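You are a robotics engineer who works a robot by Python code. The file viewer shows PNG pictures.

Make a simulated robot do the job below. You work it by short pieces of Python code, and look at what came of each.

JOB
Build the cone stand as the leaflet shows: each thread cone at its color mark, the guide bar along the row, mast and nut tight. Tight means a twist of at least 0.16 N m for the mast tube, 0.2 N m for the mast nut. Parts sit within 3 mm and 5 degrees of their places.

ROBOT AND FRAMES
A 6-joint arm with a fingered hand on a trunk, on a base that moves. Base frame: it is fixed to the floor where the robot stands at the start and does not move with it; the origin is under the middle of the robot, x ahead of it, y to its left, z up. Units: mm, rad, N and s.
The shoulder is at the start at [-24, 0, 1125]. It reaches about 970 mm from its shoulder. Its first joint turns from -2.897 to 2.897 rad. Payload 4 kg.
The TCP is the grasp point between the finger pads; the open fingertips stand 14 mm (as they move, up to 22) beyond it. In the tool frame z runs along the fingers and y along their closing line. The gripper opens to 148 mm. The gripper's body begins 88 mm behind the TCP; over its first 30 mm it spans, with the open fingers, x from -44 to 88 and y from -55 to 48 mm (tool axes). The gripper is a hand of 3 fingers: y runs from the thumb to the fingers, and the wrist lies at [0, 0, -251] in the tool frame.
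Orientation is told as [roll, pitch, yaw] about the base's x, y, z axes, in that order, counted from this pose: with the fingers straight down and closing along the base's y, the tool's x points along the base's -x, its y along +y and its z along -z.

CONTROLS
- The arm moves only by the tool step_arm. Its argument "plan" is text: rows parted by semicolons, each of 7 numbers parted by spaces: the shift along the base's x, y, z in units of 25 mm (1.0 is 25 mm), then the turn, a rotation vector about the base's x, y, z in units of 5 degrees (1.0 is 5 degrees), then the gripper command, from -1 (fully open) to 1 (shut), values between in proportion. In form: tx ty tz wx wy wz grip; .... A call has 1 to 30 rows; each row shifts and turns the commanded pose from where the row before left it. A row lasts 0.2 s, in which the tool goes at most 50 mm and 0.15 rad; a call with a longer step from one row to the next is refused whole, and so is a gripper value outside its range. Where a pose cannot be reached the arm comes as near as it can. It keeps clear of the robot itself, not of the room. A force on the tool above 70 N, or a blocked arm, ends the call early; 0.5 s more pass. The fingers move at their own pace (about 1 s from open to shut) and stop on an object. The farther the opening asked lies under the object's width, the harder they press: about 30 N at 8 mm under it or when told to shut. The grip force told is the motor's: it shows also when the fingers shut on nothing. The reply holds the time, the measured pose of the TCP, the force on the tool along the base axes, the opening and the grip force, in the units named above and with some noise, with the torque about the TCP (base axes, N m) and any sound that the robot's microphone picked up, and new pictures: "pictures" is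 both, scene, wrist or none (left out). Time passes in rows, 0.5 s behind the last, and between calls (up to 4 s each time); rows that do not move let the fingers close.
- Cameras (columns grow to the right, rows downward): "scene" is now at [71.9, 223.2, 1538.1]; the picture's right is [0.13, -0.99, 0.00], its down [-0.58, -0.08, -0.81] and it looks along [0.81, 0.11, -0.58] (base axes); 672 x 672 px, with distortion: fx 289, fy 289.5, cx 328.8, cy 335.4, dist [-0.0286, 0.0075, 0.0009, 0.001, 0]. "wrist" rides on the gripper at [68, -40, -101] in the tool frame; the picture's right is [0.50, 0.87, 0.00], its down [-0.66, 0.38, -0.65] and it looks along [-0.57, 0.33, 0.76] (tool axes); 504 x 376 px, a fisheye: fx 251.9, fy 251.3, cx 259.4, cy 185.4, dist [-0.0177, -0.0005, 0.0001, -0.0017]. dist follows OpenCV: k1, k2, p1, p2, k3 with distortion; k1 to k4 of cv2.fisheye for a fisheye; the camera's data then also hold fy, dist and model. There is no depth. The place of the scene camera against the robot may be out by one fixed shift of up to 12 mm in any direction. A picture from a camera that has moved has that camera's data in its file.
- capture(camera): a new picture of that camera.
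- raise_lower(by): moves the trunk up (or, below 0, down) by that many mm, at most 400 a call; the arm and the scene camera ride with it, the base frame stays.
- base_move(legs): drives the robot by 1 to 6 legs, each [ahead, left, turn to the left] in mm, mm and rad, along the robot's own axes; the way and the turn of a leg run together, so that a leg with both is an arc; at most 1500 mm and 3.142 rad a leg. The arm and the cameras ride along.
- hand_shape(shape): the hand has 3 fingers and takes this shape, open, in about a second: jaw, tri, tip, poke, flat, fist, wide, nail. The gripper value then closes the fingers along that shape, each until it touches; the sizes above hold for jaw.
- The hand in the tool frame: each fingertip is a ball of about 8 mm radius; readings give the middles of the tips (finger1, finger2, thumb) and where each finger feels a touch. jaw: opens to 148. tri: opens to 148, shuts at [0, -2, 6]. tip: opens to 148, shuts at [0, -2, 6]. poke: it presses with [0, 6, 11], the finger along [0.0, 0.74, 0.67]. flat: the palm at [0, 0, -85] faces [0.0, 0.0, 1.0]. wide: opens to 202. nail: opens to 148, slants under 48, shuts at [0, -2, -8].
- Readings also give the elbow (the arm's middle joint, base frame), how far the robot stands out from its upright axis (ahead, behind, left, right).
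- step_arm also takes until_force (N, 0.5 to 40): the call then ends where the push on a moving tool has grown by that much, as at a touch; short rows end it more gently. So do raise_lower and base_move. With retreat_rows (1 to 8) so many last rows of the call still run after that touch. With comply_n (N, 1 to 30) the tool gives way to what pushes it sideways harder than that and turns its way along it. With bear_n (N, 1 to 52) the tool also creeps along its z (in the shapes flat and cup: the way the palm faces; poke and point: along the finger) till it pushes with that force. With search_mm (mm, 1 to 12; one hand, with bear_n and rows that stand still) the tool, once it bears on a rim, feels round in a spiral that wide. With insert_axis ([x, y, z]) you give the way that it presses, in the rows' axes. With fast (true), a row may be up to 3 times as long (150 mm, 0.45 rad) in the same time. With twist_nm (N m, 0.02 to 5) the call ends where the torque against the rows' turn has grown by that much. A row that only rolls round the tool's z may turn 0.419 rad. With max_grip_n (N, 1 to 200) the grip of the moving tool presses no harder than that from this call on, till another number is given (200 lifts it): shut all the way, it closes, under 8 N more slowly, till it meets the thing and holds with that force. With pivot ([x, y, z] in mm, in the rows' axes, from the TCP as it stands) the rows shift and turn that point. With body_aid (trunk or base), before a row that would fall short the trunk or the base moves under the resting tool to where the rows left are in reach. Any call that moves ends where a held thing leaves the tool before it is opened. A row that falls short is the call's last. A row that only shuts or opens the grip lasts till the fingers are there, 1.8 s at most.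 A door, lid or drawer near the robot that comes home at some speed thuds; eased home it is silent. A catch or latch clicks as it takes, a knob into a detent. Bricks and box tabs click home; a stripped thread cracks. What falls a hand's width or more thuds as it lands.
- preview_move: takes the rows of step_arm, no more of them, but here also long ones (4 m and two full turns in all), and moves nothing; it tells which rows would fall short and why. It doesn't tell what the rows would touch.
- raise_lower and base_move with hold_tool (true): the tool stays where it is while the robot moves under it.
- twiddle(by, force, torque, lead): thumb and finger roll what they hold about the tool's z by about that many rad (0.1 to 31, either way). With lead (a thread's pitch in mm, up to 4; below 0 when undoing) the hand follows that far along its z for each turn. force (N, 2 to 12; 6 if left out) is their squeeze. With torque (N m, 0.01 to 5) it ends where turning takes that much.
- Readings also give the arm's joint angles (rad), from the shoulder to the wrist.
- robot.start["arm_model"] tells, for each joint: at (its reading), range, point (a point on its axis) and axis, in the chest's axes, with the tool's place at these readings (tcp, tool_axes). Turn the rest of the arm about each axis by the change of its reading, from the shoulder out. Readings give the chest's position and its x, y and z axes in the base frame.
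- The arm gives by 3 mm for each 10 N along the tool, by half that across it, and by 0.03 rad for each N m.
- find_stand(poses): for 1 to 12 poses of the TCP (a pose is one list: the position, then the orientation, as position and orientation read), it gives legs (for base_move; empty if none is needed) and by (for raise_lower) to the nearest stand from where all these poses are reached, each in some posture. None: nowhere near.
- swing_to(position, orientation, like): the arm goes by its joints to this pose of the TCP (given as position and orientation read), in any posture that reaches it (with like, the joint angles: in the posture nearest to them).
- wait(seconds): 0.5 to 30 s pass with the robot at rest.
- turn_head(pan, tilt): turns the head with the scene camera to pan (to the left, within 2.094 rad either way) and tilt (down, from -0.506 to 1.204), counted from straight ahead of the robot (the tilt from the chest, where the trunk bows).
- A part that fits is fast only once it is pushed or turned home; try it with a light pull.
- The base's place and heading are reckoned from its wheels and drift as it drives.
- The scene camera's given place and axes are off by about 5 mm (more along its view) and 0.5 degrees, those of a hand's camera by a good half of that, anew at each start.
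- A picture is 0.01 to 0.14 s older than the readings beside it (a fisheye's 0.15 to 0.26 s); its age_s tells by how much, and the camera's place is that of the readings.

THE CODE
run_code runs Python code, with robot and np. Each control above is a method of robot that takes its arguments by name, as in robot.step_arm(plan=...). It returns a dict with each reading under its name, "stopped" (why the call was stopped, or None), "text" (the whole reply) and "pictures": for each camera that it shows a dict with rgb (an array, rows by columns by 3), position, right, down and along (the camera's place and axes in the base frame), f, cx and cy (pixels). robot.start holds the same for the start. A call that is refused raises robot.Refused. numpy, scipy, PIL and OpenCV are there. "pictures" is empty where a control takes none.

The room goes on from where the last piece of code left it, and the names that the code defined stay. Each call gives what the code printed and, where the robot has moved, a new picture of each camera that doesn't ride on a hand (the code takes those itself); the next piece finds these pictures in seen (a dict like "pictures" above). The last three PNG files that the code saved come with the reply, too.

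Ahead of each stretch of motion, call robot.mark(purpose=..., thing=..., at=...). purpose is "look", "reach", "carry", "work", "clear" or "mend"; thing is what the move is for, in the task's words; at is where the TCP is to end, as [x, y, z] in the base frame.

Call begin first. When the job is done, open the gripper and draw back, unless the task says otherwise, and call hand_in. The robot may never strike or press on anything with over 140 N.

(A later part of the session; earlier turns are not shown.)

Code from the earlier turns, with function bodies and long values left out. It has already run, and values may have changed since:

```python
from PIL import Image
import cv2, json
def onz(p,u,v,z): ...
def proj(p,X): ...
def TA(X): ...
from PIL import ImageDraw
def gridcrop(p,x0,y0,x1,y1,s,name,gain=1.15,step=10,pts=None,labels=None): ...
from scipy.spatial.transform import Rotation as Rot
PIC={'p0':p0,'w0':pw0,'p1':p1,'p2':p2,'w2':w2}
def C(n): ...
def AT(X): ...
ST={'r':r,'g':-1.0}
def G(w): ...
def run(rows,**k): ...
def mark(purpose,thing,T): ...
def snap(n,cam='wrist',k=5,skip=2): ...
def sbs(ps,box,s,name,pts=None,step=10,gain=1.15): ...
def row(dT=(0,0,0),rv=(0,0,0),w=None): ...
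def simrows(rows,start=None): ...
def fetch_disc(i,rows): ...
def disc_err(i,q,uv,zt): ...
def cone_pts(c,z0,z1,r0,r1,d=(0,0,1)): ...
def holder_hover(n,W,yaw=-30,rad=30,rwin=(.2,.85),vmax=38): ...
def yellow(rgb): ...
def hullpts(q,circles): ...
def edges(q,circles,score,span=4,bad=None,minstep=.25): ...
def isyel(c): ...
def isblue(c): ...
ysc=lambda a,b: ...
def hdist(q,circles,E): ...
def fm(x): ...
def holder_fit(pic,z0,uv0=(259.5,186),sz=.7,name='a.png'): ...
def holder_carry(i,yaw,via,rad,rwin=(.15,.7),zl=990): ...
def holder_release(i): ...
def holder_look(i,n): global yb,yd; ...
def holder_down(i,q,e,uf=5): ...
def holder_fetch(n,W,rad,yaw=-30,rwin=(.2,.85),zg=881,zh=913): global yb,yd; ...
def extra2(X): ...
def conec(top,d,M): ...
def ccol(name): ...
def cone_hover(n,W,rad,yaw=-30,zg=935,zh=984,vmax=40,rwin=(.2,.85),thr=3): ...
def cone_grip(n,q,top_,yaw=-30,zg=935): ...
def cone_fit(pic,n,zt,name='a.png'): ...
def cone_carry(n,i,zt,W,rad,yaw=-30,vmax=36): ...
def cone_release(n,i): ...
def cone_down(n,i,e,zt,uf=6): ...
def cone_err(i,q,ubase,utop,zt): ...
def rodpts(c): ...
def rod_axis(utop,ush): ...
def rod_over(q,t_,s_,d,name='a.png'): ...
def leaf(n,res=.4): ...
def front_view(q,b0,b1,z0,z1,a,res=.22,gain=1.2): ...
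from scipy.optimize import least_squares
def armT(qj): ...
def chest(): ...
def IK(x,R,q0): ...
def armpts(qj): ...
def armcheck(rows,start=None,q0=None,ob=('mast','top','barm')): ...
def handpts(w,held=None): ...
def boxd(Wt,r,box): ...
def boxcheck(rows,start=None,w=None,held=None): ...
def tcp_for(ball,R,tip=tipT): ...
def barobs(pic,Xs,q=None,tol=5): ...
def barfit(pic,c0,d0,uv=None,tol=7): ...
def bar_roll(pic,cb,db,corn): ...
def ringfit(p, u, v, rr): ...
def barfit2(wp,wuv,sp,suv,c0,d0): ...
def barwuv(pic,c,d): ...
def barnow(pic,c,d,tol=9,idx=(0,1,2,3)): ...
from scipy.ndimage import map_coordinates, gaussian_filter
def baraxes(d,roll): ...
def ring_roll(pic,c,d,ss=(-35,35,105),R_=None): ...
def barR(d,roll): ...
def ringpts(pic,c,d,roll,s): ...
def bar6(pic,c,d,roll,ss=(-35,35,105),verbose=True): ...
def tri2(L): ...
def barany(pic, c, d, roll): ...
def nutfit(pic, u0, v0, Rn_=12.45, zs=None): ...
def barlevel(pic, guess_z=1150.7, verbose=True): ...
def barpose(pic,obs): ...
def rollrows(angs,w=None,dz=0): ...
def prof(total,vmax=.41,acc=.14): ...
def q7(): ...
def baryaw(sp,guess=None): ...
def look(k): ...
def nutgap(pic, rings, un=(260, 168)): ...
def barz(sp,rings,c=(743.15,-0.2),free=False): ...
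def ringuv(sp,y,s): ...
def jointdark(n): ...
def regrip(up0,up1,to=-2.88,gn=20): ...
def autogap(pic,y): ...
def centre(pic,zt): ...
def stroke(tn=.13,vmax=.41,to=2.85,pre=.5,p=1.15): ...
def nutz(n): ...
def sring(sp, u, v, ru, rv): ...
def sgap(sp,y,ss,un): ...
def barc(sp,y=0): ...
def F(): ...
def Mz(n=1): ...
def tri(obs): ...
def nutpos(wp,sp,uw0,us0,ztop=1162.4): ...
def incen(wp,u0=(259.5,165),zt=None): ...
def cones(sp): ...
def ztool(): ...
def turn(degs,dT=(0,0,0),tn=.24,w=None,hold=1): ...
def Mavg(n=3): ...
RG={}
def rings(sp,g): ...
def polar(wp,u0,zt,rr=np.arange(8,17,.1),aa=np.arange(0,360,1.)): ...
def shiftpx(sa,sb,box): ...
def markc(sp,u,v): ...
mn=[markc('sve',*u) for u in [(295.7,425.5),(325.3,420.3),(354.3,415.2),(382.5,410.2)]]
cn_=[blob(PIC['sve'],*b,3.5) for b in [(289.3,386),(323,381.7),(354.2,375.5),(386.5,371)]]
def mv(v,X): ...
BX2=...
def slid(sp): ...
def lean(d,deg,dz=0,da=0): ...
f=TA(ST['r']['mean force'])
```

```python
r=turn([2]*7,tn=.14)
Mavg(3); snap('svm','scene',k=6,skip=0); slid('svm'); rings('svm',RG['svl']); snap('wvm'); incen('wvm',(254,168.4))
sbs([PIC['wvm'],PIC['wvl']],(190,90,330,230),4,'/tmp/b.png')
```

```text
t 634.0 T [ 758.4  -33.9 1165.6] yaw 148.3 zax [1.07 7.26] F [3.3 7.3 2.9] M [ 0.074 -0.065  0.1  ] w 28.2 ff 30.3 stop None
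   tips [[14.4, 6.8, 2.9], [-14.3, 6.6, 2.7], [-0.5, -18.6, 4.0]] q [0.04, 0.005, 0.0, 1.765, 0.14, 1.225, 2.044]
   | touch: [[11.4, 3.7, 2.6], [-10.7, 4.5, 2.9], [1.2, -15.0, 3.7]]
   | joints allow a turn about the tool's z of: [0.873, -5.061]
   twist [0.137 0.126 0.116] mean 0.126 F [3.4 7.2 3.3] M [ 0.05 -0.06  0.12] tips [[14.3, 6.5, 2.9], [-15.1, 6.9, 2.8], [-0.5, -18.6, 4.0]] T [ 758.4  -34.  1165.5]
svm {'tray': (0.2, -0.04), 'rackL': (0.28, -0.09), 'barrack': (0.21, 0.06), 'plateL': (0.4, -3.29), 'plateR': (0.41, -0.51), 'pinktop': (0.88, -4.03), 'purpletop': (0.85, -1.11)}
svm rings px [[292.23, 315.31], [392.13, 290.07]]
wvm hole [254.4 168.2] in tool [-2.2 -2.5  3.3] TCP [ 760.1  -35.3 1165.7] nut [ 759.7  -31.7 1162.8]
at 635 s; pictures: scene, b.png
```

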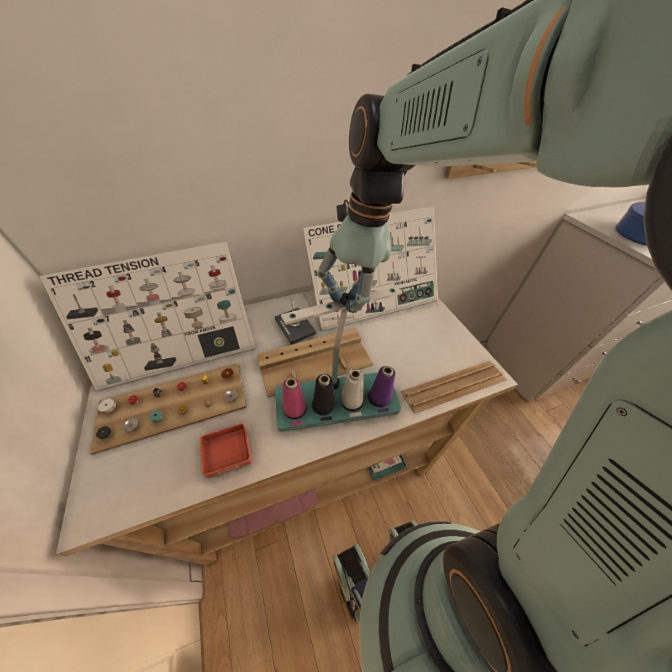

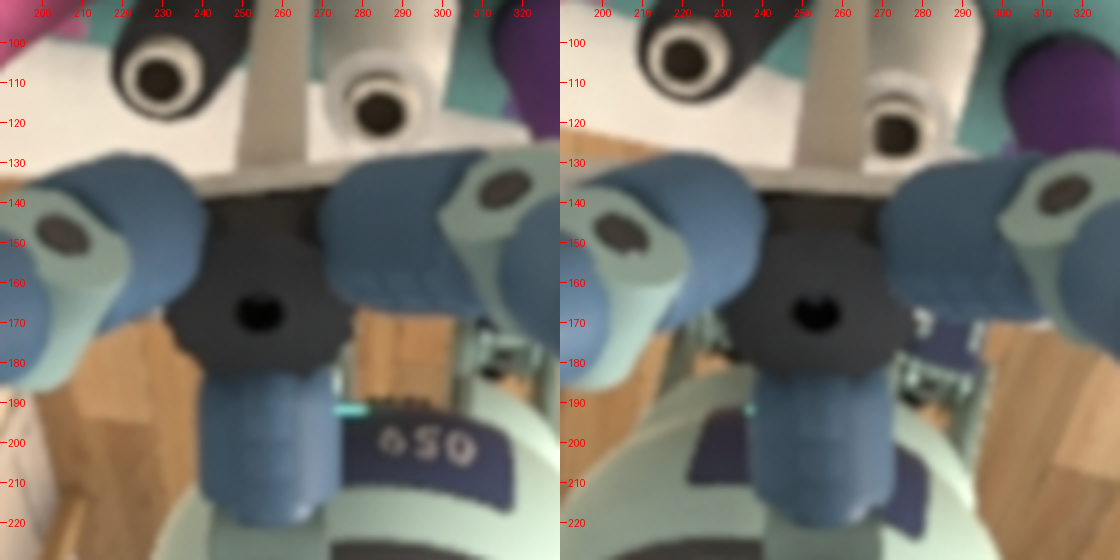

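```python
ims=[]
for wp,u0,zt in [('wvf',(257.2,163.3),4),('wvg',(257.6,167.5),2.5),('wvj',(256.5,168.3),2),('wvk',(256.7,168.2),2),('wvl',(253.7,168.4),2),('wvm',(254.4,168.2),2)]:
    im=polar(wp,u0,zt); ims.append(np.clip((im/255)**.6*255,0,255).astype(np.uint8)); ims.append(np.full((2,360,3),255,np.uint8))
im=Image.fromarray(np.vstack(ims)).resize((360*4,int(len(np.vstack(ims))*1.5)),Image.LANCZOS); d=ImageDraw.Draw(im)
for a in range(0,360,10): d.line((a*4+2,0,a*4+2,8),fill=(255,0,0)); d.text((a*4-4,10),str(a),fill=(255,0,0))
im.save('/tmp/a.png')
def track(sp,ref,uv,h=6):
    out=[]
    for u,v in uv:
        A=gaussian_filter(PIC[sp]['rgb'].astype(np.float32),(.6,.6,0)); B=gaussian_filter(PIC[ref]['rgb'].astype(np.float32),(.6,.6,0)); x,y=int(round(u)),int(round(v)); m=14
        res=cv2.matchTemplate(A[y-h-m:y+h+m+1,x-h-m:x+h+m+1],B[y-h:y+h+1,x-h:x+h+1],cv2.TM_SQDIFF); j,i=np.unravel_index(res.argmin(),res.shape); d0=np.array([i-m,j-m],float)
        Y,X=np.mgrid[y-h:y+h+1,x-h:x+h+1]
        f=lambda d:np.concatenate([(map_coordinates(A[...,k],[Y+d[1],X+d[0]],order=1)-B[y-h:y+h+1,x-h:x+h+1,k]).ravel() for k in range(3)]).astype(float)
        from scipy.optimize import minimize
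        s=minimize(lambda d:(f(d)**2).sum(),d0,method='Nelder-Mead',options=dict(xatol=.01,fatol=1,initial_simplex=[d0,d0+[.5,0],d0+[0,.5]])); out.append(np.array([u,v])+s.x)
    return np.array(out)
UVE=np.array(mn[:3]+[(382.5,410.2)]+cn_+[(334.3,351.3),(279.5,431)])
XE=np.array([TA(onz(C('sve'),*u,z_)) for u,z_ in zip(UVE,[868.6]*4+[984.6]*4+[1015.3,868.6])])
def platepose(sp):
    cam=np.mean([shiftpx(sp,'sve',BX2[k]) for k in ('tray','rackL','barrack')],0)
    U=track(sp,'sve',UVE)-cam; c0_=np.array([728,-10,868.6]); k=[0,1,2,3,4,5,6,7,9]
    mv=lambda v,X:(X-c0_)@Rot.from_rotvec(v[3:6]).as_matrix().T+c0_+v[:3]
    s=least_squares(lambda v:(proj(C('sve'),[AT(x) for x in mv(v,XE[k])])-U[k]).ravel(),np.zeros(6)); print(sp,'shift',s.x[:3].round(1),'rot',np.degrees(s.x[3:]).round(2),'res',np.abs(s.fun).max().round(2)); return s.x
for sp in ['svh','svk','svl','svm']: platepose(sp)
sbs([PIC['svm'],PIC['sve']],(260,275,405,450),4,'/tmp/b.png')
```

```text
svh shift [ 0.2 -0.1  0.1] rot [ 0.2   0.39 -0.02] res 0.09
svk shift [ 0.4 -0.2  0. ] rot [0.51 0.6  0.11] res 0.12
svl shift [ 0.9 -0.7  0.1] rot [ 0.64  0.66 -0.12] res 0.15
svm shift [ 3.9 -2.9 -0.1] rot [ 0.35  0.7  -1.68] res 0.16
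at 635 s; pictures: a.png, b.png
```

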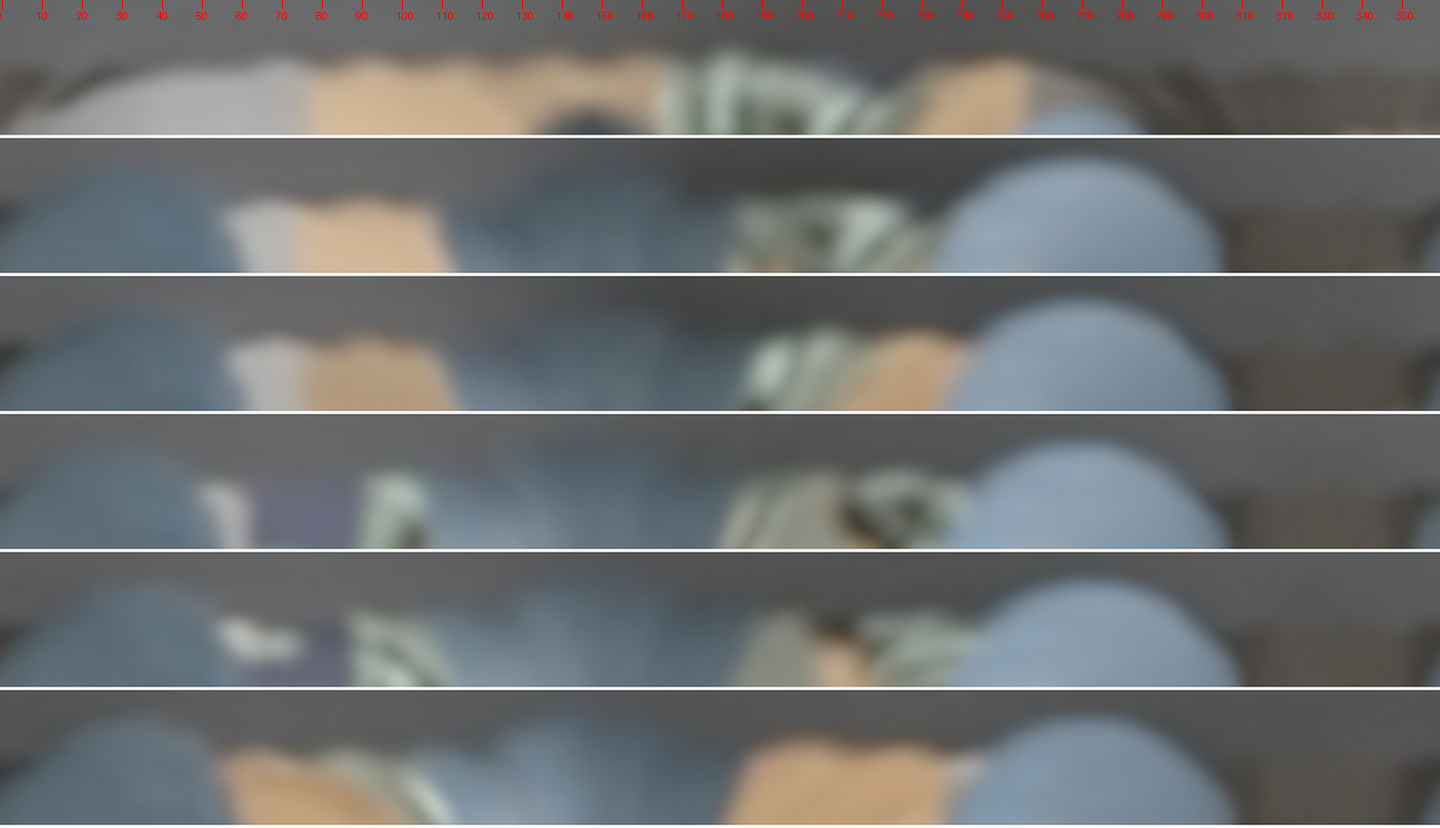

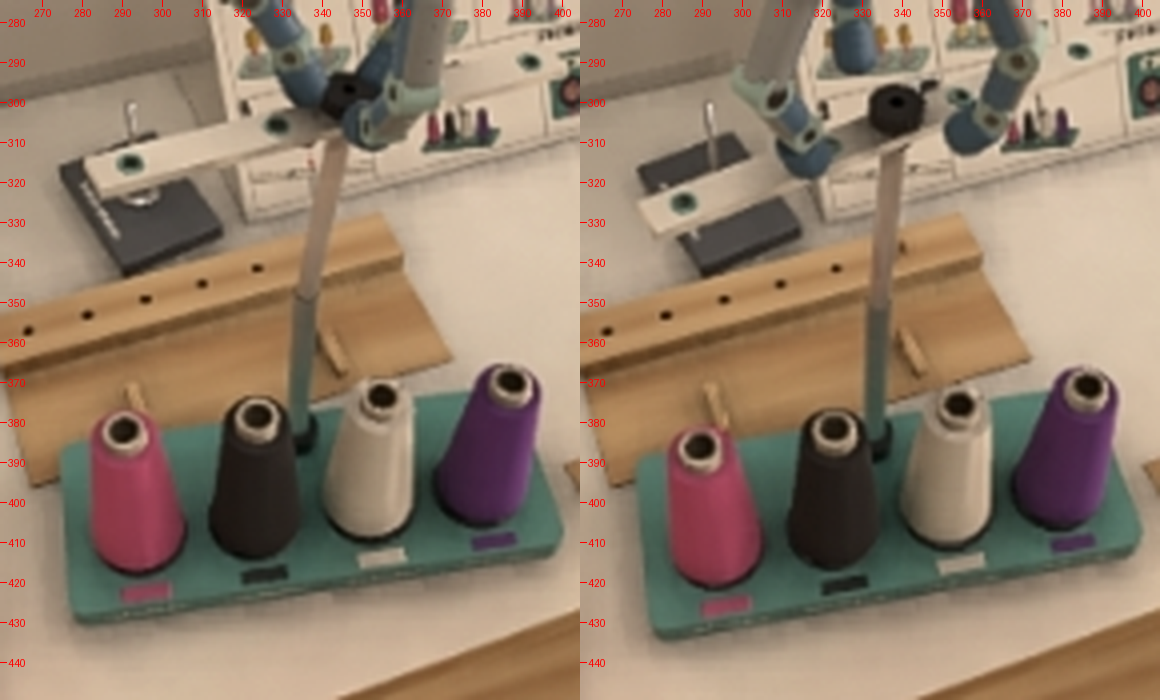

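```python
u_=np.array([.19,.98,0])
r=turn([2]+[3]*7+[2],dT=u_*.9+[0,0,-.6],tn=.12)
Mavg(2); snap('svn','scene',k=6,skip=0); platepose('svn'); rings('svn',RG['svm']); snap('wvn'); incen('wvn',(254,168.4))
sbs([PIC['wvn'],PIC['wvm']],(190,90,330,230),4,'/tmp/b.png')
```

```text
t 638.1 T [ 759.8  -33.4 1165. ] yaw 124.0 zax [0.93 7.43] F [2.7 5.3 4.6] M [ 0.058 -0.081  0.18 ] w 28.2 ff 30.2 stop None
   tips [[14.7, 5.9, 2.5], [-14.6, 6.7, 3.7], [-0.5, -18.6, 4.0]] q [0.038, 0.01, 0.0, 1.761, 0.143, 1.23, 2.47]
   | touch: [[10.8, 4.3, 3.2], [-11.4, 4.6, 4.2], [0.1, -15.7, 4.0]]
   | joints allow a turn about the tool's z of: [0.524, -5.411]
   twist [0.194 0.205] mean 0.2 F [2.6 6.2 4.9] M [ 0.03 -0.05  0.2 ] tips [[14.2, 7.2, 2.3], [-14.6, 6.7, 3.7], [-0.5, -18.6, 4.0]] T [ 759.9  -33.3 1165. ]
svn shift [ 3.8 -2.9  0.1] rot [ 0.34  0.68 -1.72] res 0.17
svn rings px [[291.04, 313.83], [392.89, 291.03]]
wvn hole [255.3 169.7] in tool [-3.1 -1.5  3.8] TCP [ 759.7  -34.  1166.2] nut [ 759.3  -30.2 1162.9]
at 639 s; pictures: scene, b.png
```

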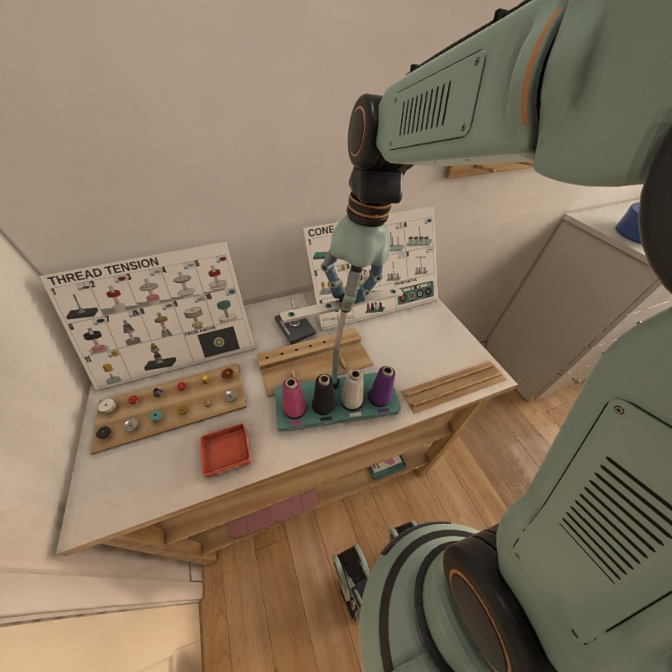

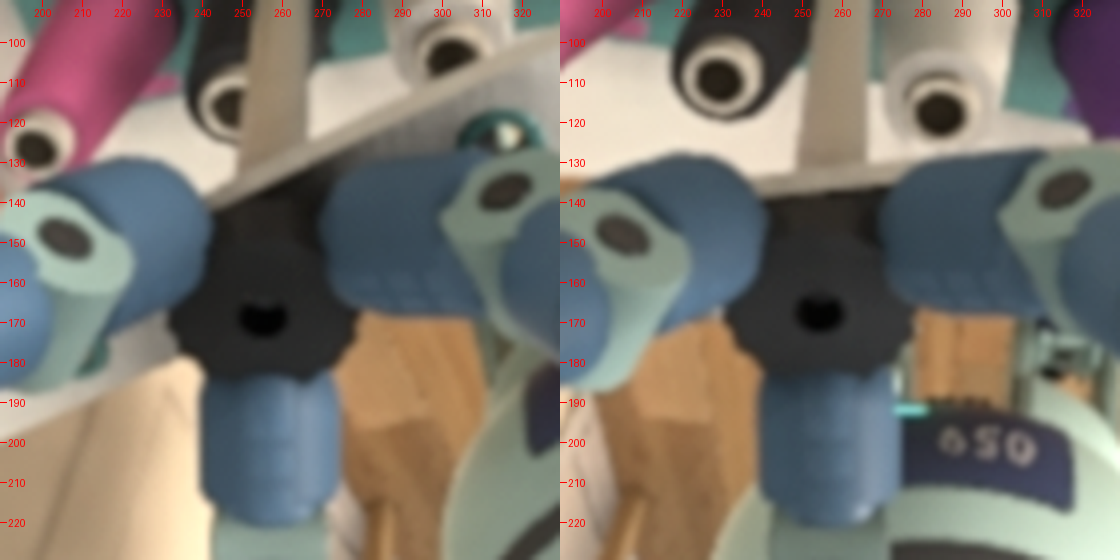

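```python
r=turn([2]+[2.5]*6+[2],dT=-u_*.8+[0,0,-.2],tn=.10)
Mavg(3); snap('svo','scene',k=6,skip=0); platepose('svo'); rings('svo',RG['svn']); snap('wvo'); incen('wvo',(255,169))
sbs([PIC['wvo'],PIC['wvn']],(190,90,330,230),4,'/tmp/b.png')
```

```text
t 641.7 T [ 759.1  -34.1 1164.9] yaw 104.7 zax [1.09 7.13] F [ 3.8 10.8  5.4] M [ 0.048 -0.078  0.25 ] w 28.4 ff 30.0 stop None
   tips [[14.2, 7.2, 2.3], [-14.4, 7.9, 3.6], [-0.5, -18.6, 4.0]] q [0.04, 0.009, 0.0, 1.763, 0.141, 1.229, 2.805]
   | touch: [[11.0, 5.0, 3.0], [-11.0, 5.3, 4.2], [-0.4, -14.6, 4.3]]
   | joints allow a turn about the tool's z of: [0.175, -5.76]
   twist [0.242 0.245 0.255] mean 0.248 F [ 3.9 10.1  5.5] M [ 0.04 -0.05  0.24] tips [[14.2, 7.2, 2.3], [-15.0, 7.6, 3.4], [-0.5, -18.6, 4.0]] T [ 759.2  -34.2 1164.9]
svo shift [ 4.4 -3.4 -0.9] rot [ 0.46  0.82 -1.8 ] res 0.13
svo rings px [[291.1, 311.85], [394.59, 292.33]]
wvo hole [255.3 170.4] in tool [-2.7 -1.7  2.6] TCP [ 759.8  -35.7 1165. ] nut [ 760.7  -32.4 1162.8]
at 643 s; pictures: scene, b.png
```

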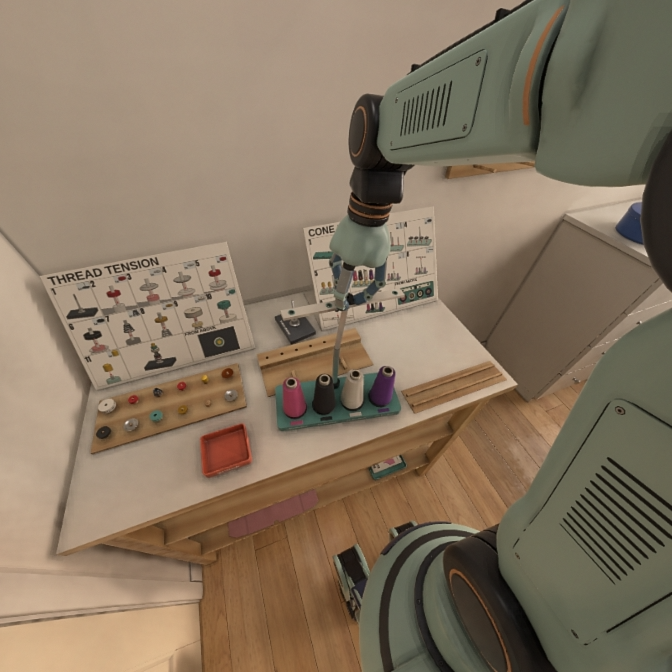

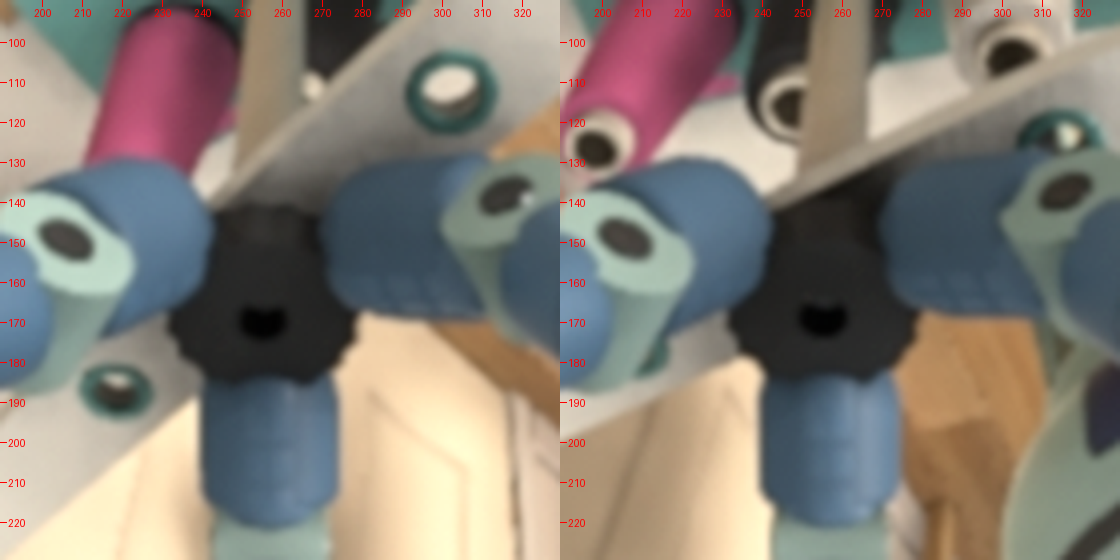

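```python
mark('clear','mast nut (take the side load off)',[765,-18,1166.5])
z=ztool(); tilt=np.array([-np.degrees(z[1]),np.degrees(z[0]),0])   # turn that brings the tool upright
print(tilt)
fr=np.array([.1,.17,.23,.23,.17,.1]); dz=[1.6,1.3,.6,.3,.1,0]
rows=[row(np.array([6.2,17.5,0])*f+[0,0,h],rv=tilt*f) for f,h in zip(fr,dz)]+[row(),row()]
r=run(rows)
Mavg(1); snap('svp','scene',k=6,skip=0); platepose('svp'); snap('wvp'); incen('wvp',(258,168))
sbs([PIC['wvp'],PIC['wvo']],(190,90,330,230),4,'/tmp/b.png')
sbs([PIC['svp'],PIC['sve']],(260,275,405,450),4,'/tmp/a.png')
```

```text
[-7.26822875  0.94493639  0.        ]
t 644.9 T [ 763.5  -18.8 1166.4] yaw 103.7 zax [-0.4  -0.04] F [-0.7  0.3 -0.2] M [ 0.044  0.039 -0.01 ] w 28.4 ff 30.1 stop None
   tips [[12.0, 10.1, 3.7], [-17.1, 6.3, 3.9], [-0.3, -17.8, 2.8]] q [-0.082, 0.037, 0.0, 1.717, -0.012, 1.264, 2.988]
   | mean force: [-0.64, -0.07, 0.39]
   | touch: [[8.9, 6.3, 3.5], [-13.1, 4.4, 4.6], [-1.0, -13.7, 2.7]]
   | joints allow a turn about the tool's z of: [0.0, -5.934]
   twist [-0.04] mean -0.04 F [-0.2  0.2  0.2] M [-0.04  0.03 -0.04] tips [[13.7, 9.0, 4.2], [-15.8, 8.0, 3.7], [-0.3, -17.8, 2.8]] T [ 763.7  -19.  1166.3]
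svp shift [ 4.1 -2.8 -0.6] rot [-0.11  0.04 -1.82] res 0.11
wvp hole [257.9 169.8] in tool [-2.8 -0.   4.3] TCP [ 763.7  -20.2 1166.7] nut [ 763.1  -17.5 1162.4]
at 646 s; pictures: scene, b.png, a.png
```

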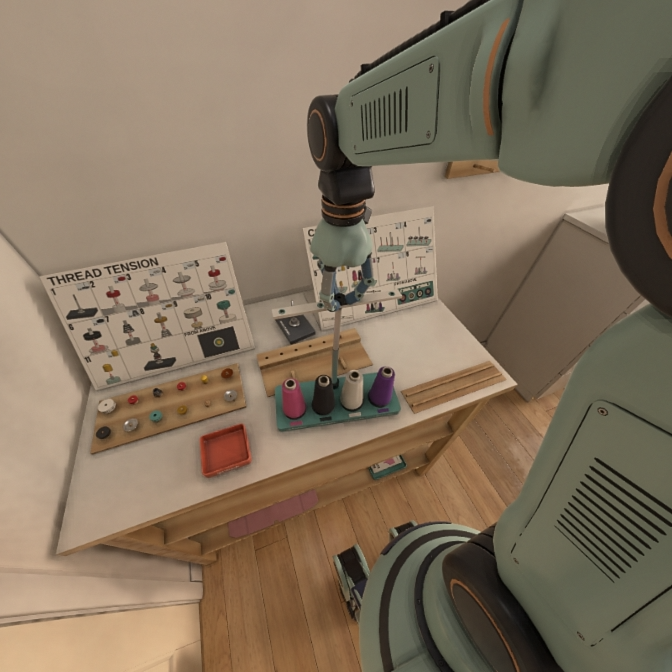

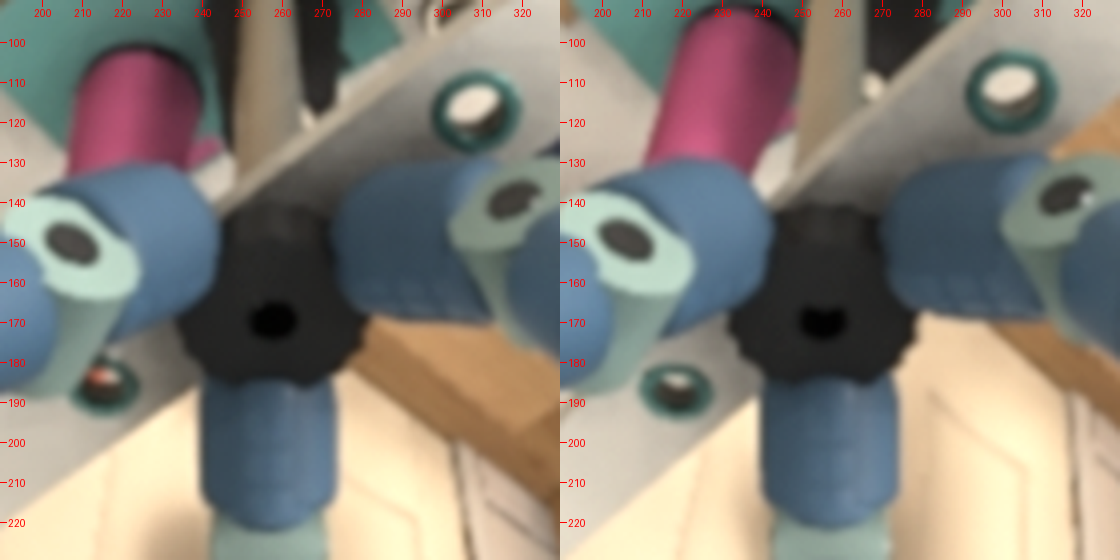

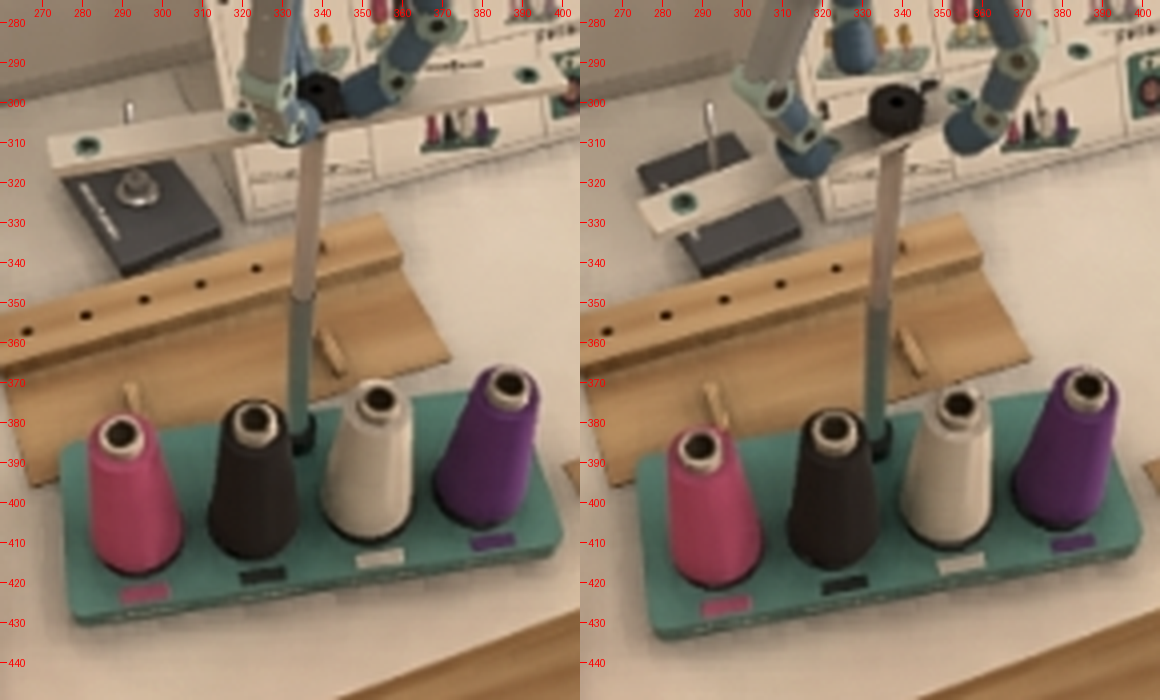

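```python
mark('reach','mast nut',[763.5,-18,1169.5])
an=prof(-1.30-q7()); rr_=rollrows(an,w=42)
for k in (-1,-2): rr_[k][6]=G(36)
rows=[row([0,0,.8],w=27),row([0,1,1.7],w=36),row([0,0,1.2],w=42)]+rr_+[row(w=34)]*2
r=run(rows)
snap('wvq'); d=incen('wvq',(259.5,163)); snap('svq','scene',k=6,skip=0)
gridcrop(PIC['wvq'],190,90,330,230,6,'/tmp/a.png')
```

```text
t 649.8 T [ 763.8  -18.3 1169.6] yaw -10.4 zax [0.08 0.45] F [ 1.1 -0.9 -0.1] M [ 0.003 -0.022 -0.02 ] w 34.0 ff 0.0 stop None
   tips [[21.9, 13.3, 5.8], [-22.0, 12.9, 6.2], [0.8, -24.6, 6.9]] q [-0.08, 0.031, 0.0, 1.716, -0.003, 1.262, -1.307]
   | mean force: [-0.42, 0.09, -0.03]
   | joints allow a turn about the tool's z of: [4.189, -1.571]
wvq hole [256.7 164.7] in tool [-2.9 -0.8  8.5] TCP [ 764.7  -18.3 1170.9] nut [ 767.5  -19.5 1162.4]
at 650 s; pictures: scene, a.png
```

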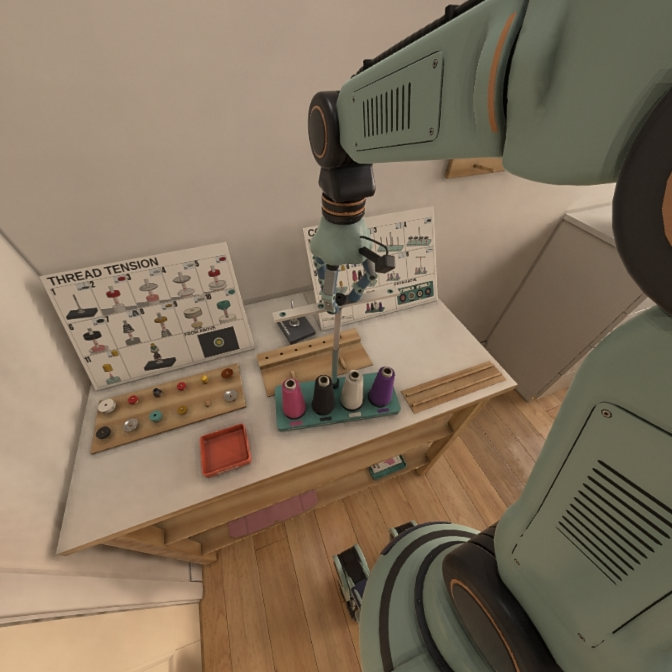

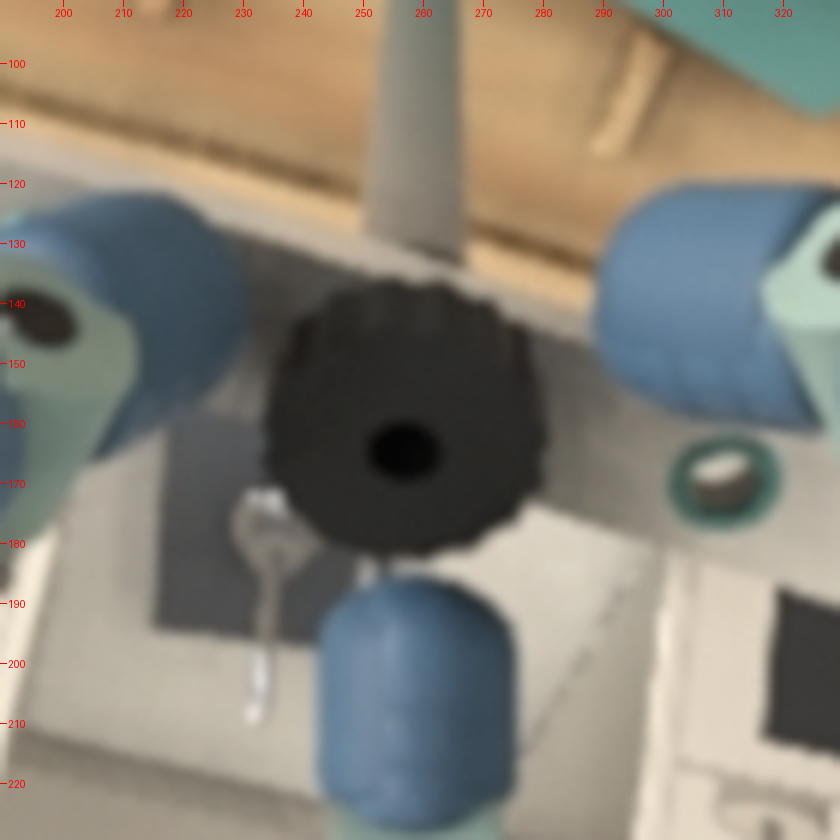

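```python
r=run([row([1.6,-1.1,-.7],w=30),row(w=25),row(w=20),row(w=16),row(w=16)])
F(); snap('wvr'); d=incen('wvr'); snap('svr','scene',k=6,skip=0)
gridcrop(PIC['wvr'],190,90,330,230,6,'/tmp/a.png')
```

```text
t 651.1 T [ 765.5  -18.2 1170.2] yaw -10.4 zax [0.07 0.39] F [-0.4 -0.2  0.1] M [ 0.003  0.01  -0.02 ] w 29.4 ff 20.9 stop None
   tips [[15.0, 8.9, 4.0], [-15.4, 8.8, 2.8], [0.0, -18.0, 4.1]] q [-0.079, 0.035, 0.0, 1.71, -0.003, 1.264, -1.309]
   | mean force: [-0.22, 0.02, 0.4]
   | touch: [[10.0, 5.8, 4.2], [-9.7, 6.3, 3.5], [0.3, -13.5, 3.3]]
   | joints allow a turn about the tool's z of: [4.189, -1.571]
   t 651.6 T [ 765.5  -18.2 1170.2] meanF [-0.3  0.1  0.2] M [-0.016 -0.016 -0.02 ] []
wvr hole [257.3 165.8] in tool [-2.7 -0.5  7.3] TCP [ 767.5  -18.1 1169.7] nut [ 770.   -19.  1162.4]
at 652 s; pictures: scene, a.png
```

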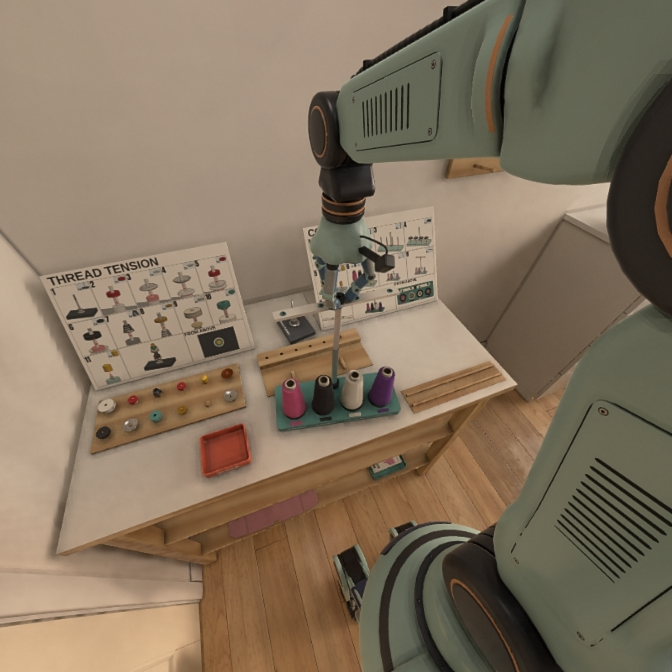

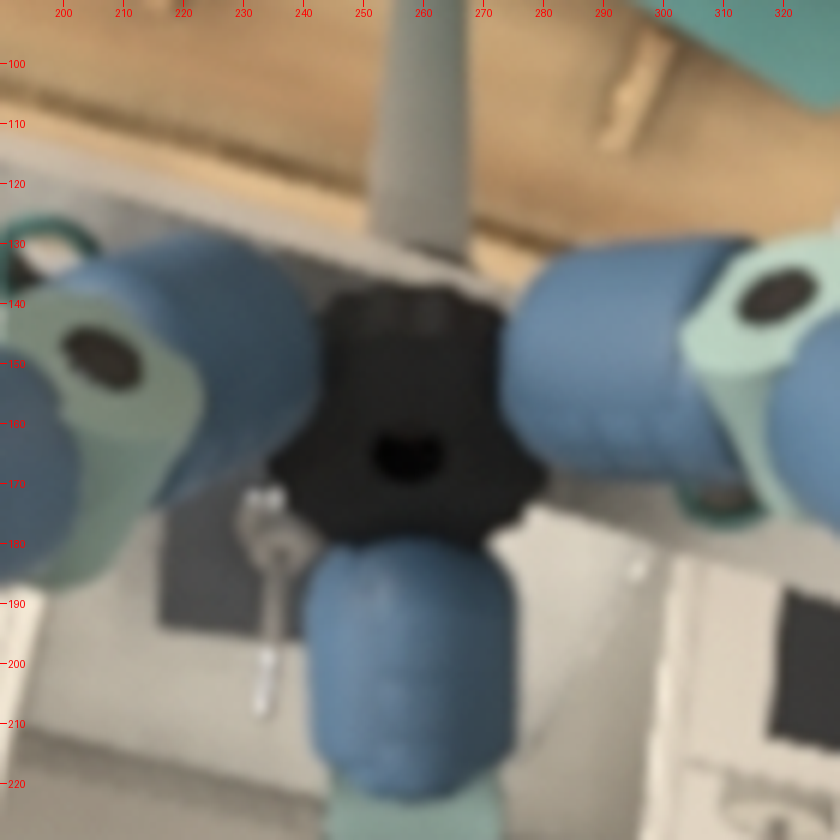

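```python
u_=np.array([.19,.98,0]); n_=np.array([.98,-.19,0])
mark('work','mast nut (side load to brake the rod)',[767.5,-4,1168])
n=4
r=run([row((u_*14.5-n_*.8+[0,0,-2.0])/n,-n_*5.8/n,w=14)]*n+[row(w=14)]*2,until_force=7)
Mavg(1); snap('wvs'); incen('wvs'); snap('svs','scene',k=6,skip=0); platepose('svs')
sbs([PIC['wvs'],PIC['wvr']],(190,90,330,230),4,'/tmp/b.png')
```

```text
t 653.2 T [ 766.8   -4.6 1168.1] yaw -10.1 zax [-1.19 -5.37] F [-1.1 -1.5  0.4] M [-0.013  0.025 -0.04 ] w 29.3 ff 21.0 stop None
   tips [[14.4, 8.3, 4.6], [-13.9, 8.7, 3.0], [0.2, -19.1, 4.3]] q [-0.171, 0.072, 0.0, 1.67, -0.115, 1.307, -1.19]
   | mean force: [-0.47, -1.63, 0.37]
   | touch: [[10.7, 5.0, 3.9], [-10.3, 6.5, 2.6], [-0.2, -14.1, 4.7]]
   | joints allow a turn about the tool's z of: [4.189, -1.745]
   twist [-0.022] mean -0.022 F [-1.1 -0.8  0.2] M [-0.01 -0.02 -0.02] tips [[14.4, 8.3, 4.6], [-13.9, 8.7, 3.0], [0.2, -19.1, 4.3]] T [ 766.8   -4.7 1168.2]
wvs hole [257.  164.7] in tool [-1.9 -1.2  6.9] TCP [ 768.1   -6.1 1169.3] nut [ 769.6   -8.2 1162.5]
svs shift [ 4.1 -2.7 -0.9] rot [-0.02  0.13 -1.77] res 0.16
at 654 s; pictures: scene, b.png
```

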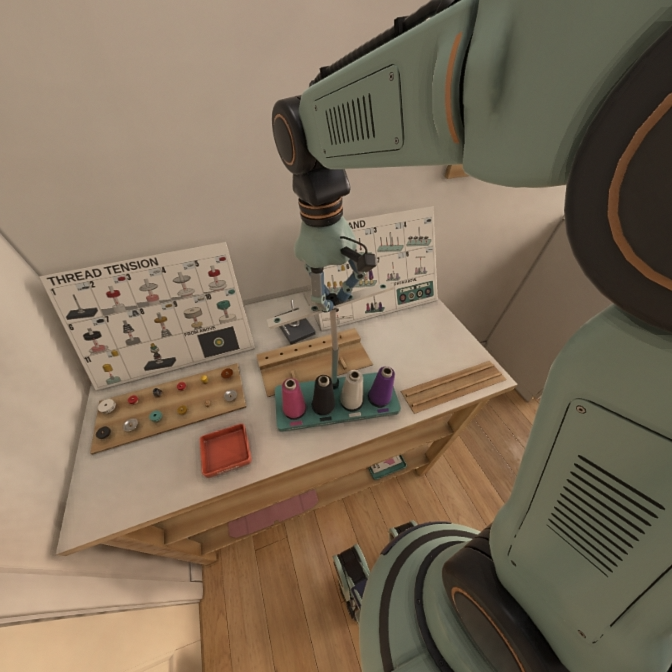

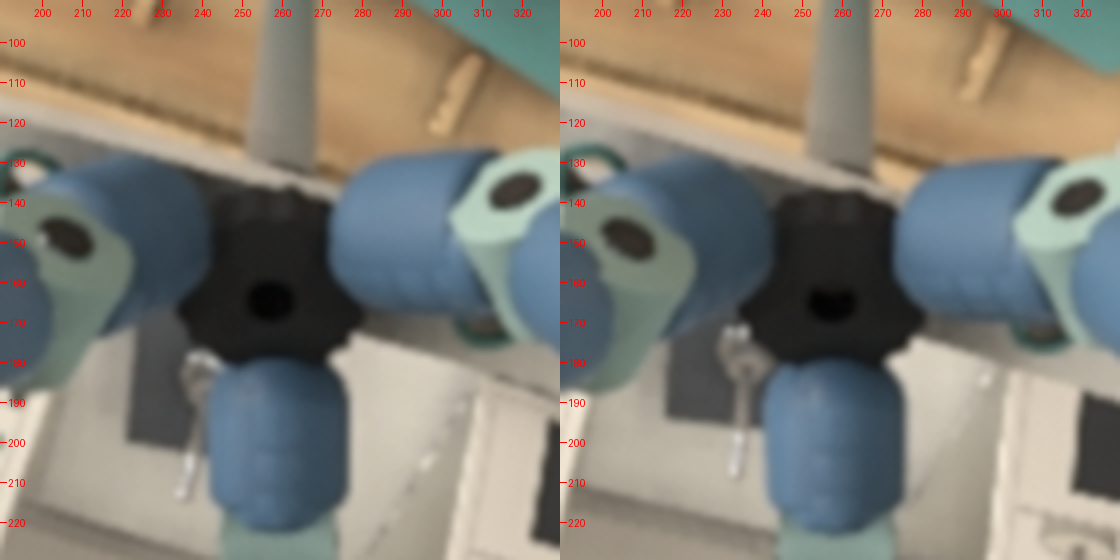

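```python
def lean2(d,deg,dz=0,da=0,w=None):
    n=2; return run([row((u_*d+n_*da+[0,0,dz])/n,-n_*deg/n,w=w)]*n+[row(w=w)]*2)
r=lean2(5.5,1.0,-1.7,-1.0)
Mavg(1); snap('wvt'); incen('wvt',(256,165)); snap('svt','scene',k=6,skip=0); platepose('svt')
```

```text
t 654.7 T [ 768.    -0.2 1168. ] yaw -10.1 zax [-1.43 -6.37] F [-1.9 -5.8  4.2] M [-0.079  0.015  0.01 ] w 30.0 ff 30.2 stop None
   tips [[14.1, 6.9, 3.4], [-13.5, 8.1, 3.1], [0.2, -19.1, 4.3]] q [-0.194, 0.079, 0.0, 1.667, -0.136, 1.314, -1.161]
   | mean force: [-0.1, -6.04, 3.9]
   | touch: [[10.6, 5.7, 2.1], [-9.1, 5.2, 3.0], [0.1, -14.8, 3.7]]
   | joints allow a turn about the tool's z of: [4.014, -1.745]
   twist [0.017] mean 0.017 F [-2.  -5.5  4.2] M [-0.07 -0.01  0.02] tips [[14.1, 6.9, 3.4], [-13.5, 8.1, 3.1], [0.2, -19.1, 4.3]] T [ 767.9   -0.1 1168. ]
wvt hole [255.3 164.7] in tool [-0.9 -2.7  4.8] TCP [ 768.7    0.  1167.2] nut [ 769.    -3.3 1162.7]
svt shift [ 4.  -2.5 -0.4] rot [-0.18  0.02 -1.82] res 0.17
at 655 s; pictures: scene
```

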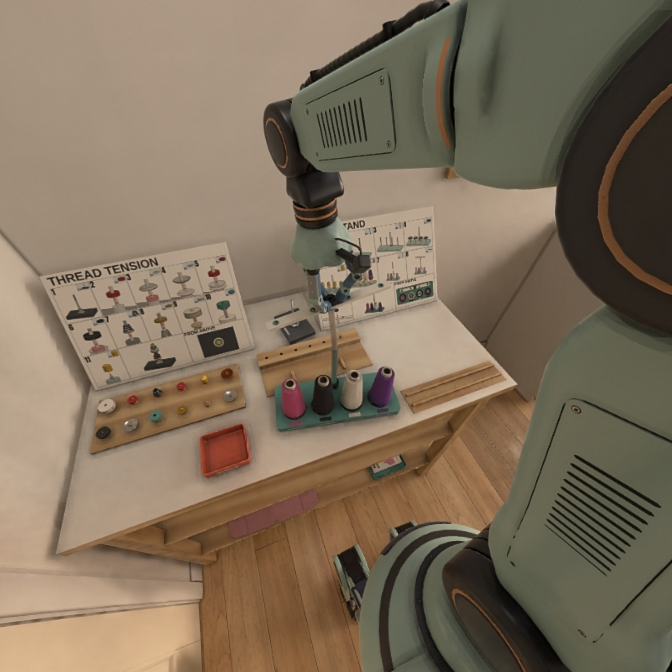

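```python
r=lean2(2.8,.3,-.3,-.6)
f=TA(r['mean force']); snap('wvu'); snap('svu','scene',k=6,skip=0); platepose('svu')
if 7<-f@u_<11.5 and f[2]<9:
    mark('work','mast nut',TA(ST['r']['position']))
    r=turn([2]*9,tn=.28)
    Mavg(3); snap('svv','scene',k=6,skip=0); platepose('svv'); snap('wvv'); incen('wvv',(255,165))
    sbs([PIC['wvv'],PIC['wvu']],(190,90,330,230),4,'/tmp/b.png')
    sbs([PIC['svv'],PIC['svu']],(260,275,405,450),4,'/tmp/a.png')
```

```text
t 656.1 T [ 767.3    0.9 1166.7] yaw -10.1 zax [-1.51 -7.16] F [-3.7 -8.8  5.2] M [-0.07   0.012  0.   ] w 30.3 ff 30.1 stop None
   tips [[14.9, 6.0, 3.1], [-12.9, 7.8, 2.3], [0.4, -19.5, 4.1]] q [-0.206, 0.082, 0.0, 1.663, -0.148, 1.321, -1.145]
   | mean force: [-0.72, -9.57, 5.38]
   | touch: [[10.4, 3.8, 3.3], [-8.8, 5.3, 2.4], [-0.2, -14.7, 4.3]]
   | joints allow a turn about the tool's z of: [4.014, -1.745]
svu shift [ 3.8 -2.2  0.1] rot [-0.34 -0.34 -1.75] res 0.14
t 659.8 T [ 767.3    0.9 1167.4] yaw -27.6 zax [-1.34 -6.98] F [-3.  -7.9  3.5] M [-0.026  0.019  0.25 ] w 30.0 ff 30.2 stop None
   tips [[14.9, 6.0, 3.1], [-12.9, 7.4, 3.2], [0.4, -19.5, 4.1]] q [-0.204, 0.077, 0.0, 1.67, -0.147, 1.314, -0.84]
   | touch: [[11.0, 3.7, 3.3], [-10.3, 4.3, 3.0], [-0.3, -16.8, 4.1]]
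   | joints allow a turn about the tool's z of: [3.84, -2.094]
   twist [0.272 0.273 0.231] mean 0.259 F [-3.2 -7.6  4.6] M [-0.06  0.04  0.26] tips [[14.9, 6.0, 3.1], [-14.5, 6.4, 3.2], [0.4, -19.5, 4.1]] T [ 767.2    0.9 1167.3]
svv shift [ 4.  -2.2 -0.1] rot [-0.37 -0.35 -1.79] res 0.09
wvv hole [253.6 164.8] in tool [-1.6 -3.4  5. ] TCP [ 766.4    0.1 1167.4] nut [ 766.2   -4.2 1162.9]
at 661 s; pictures: scene, b.png, a.png
```

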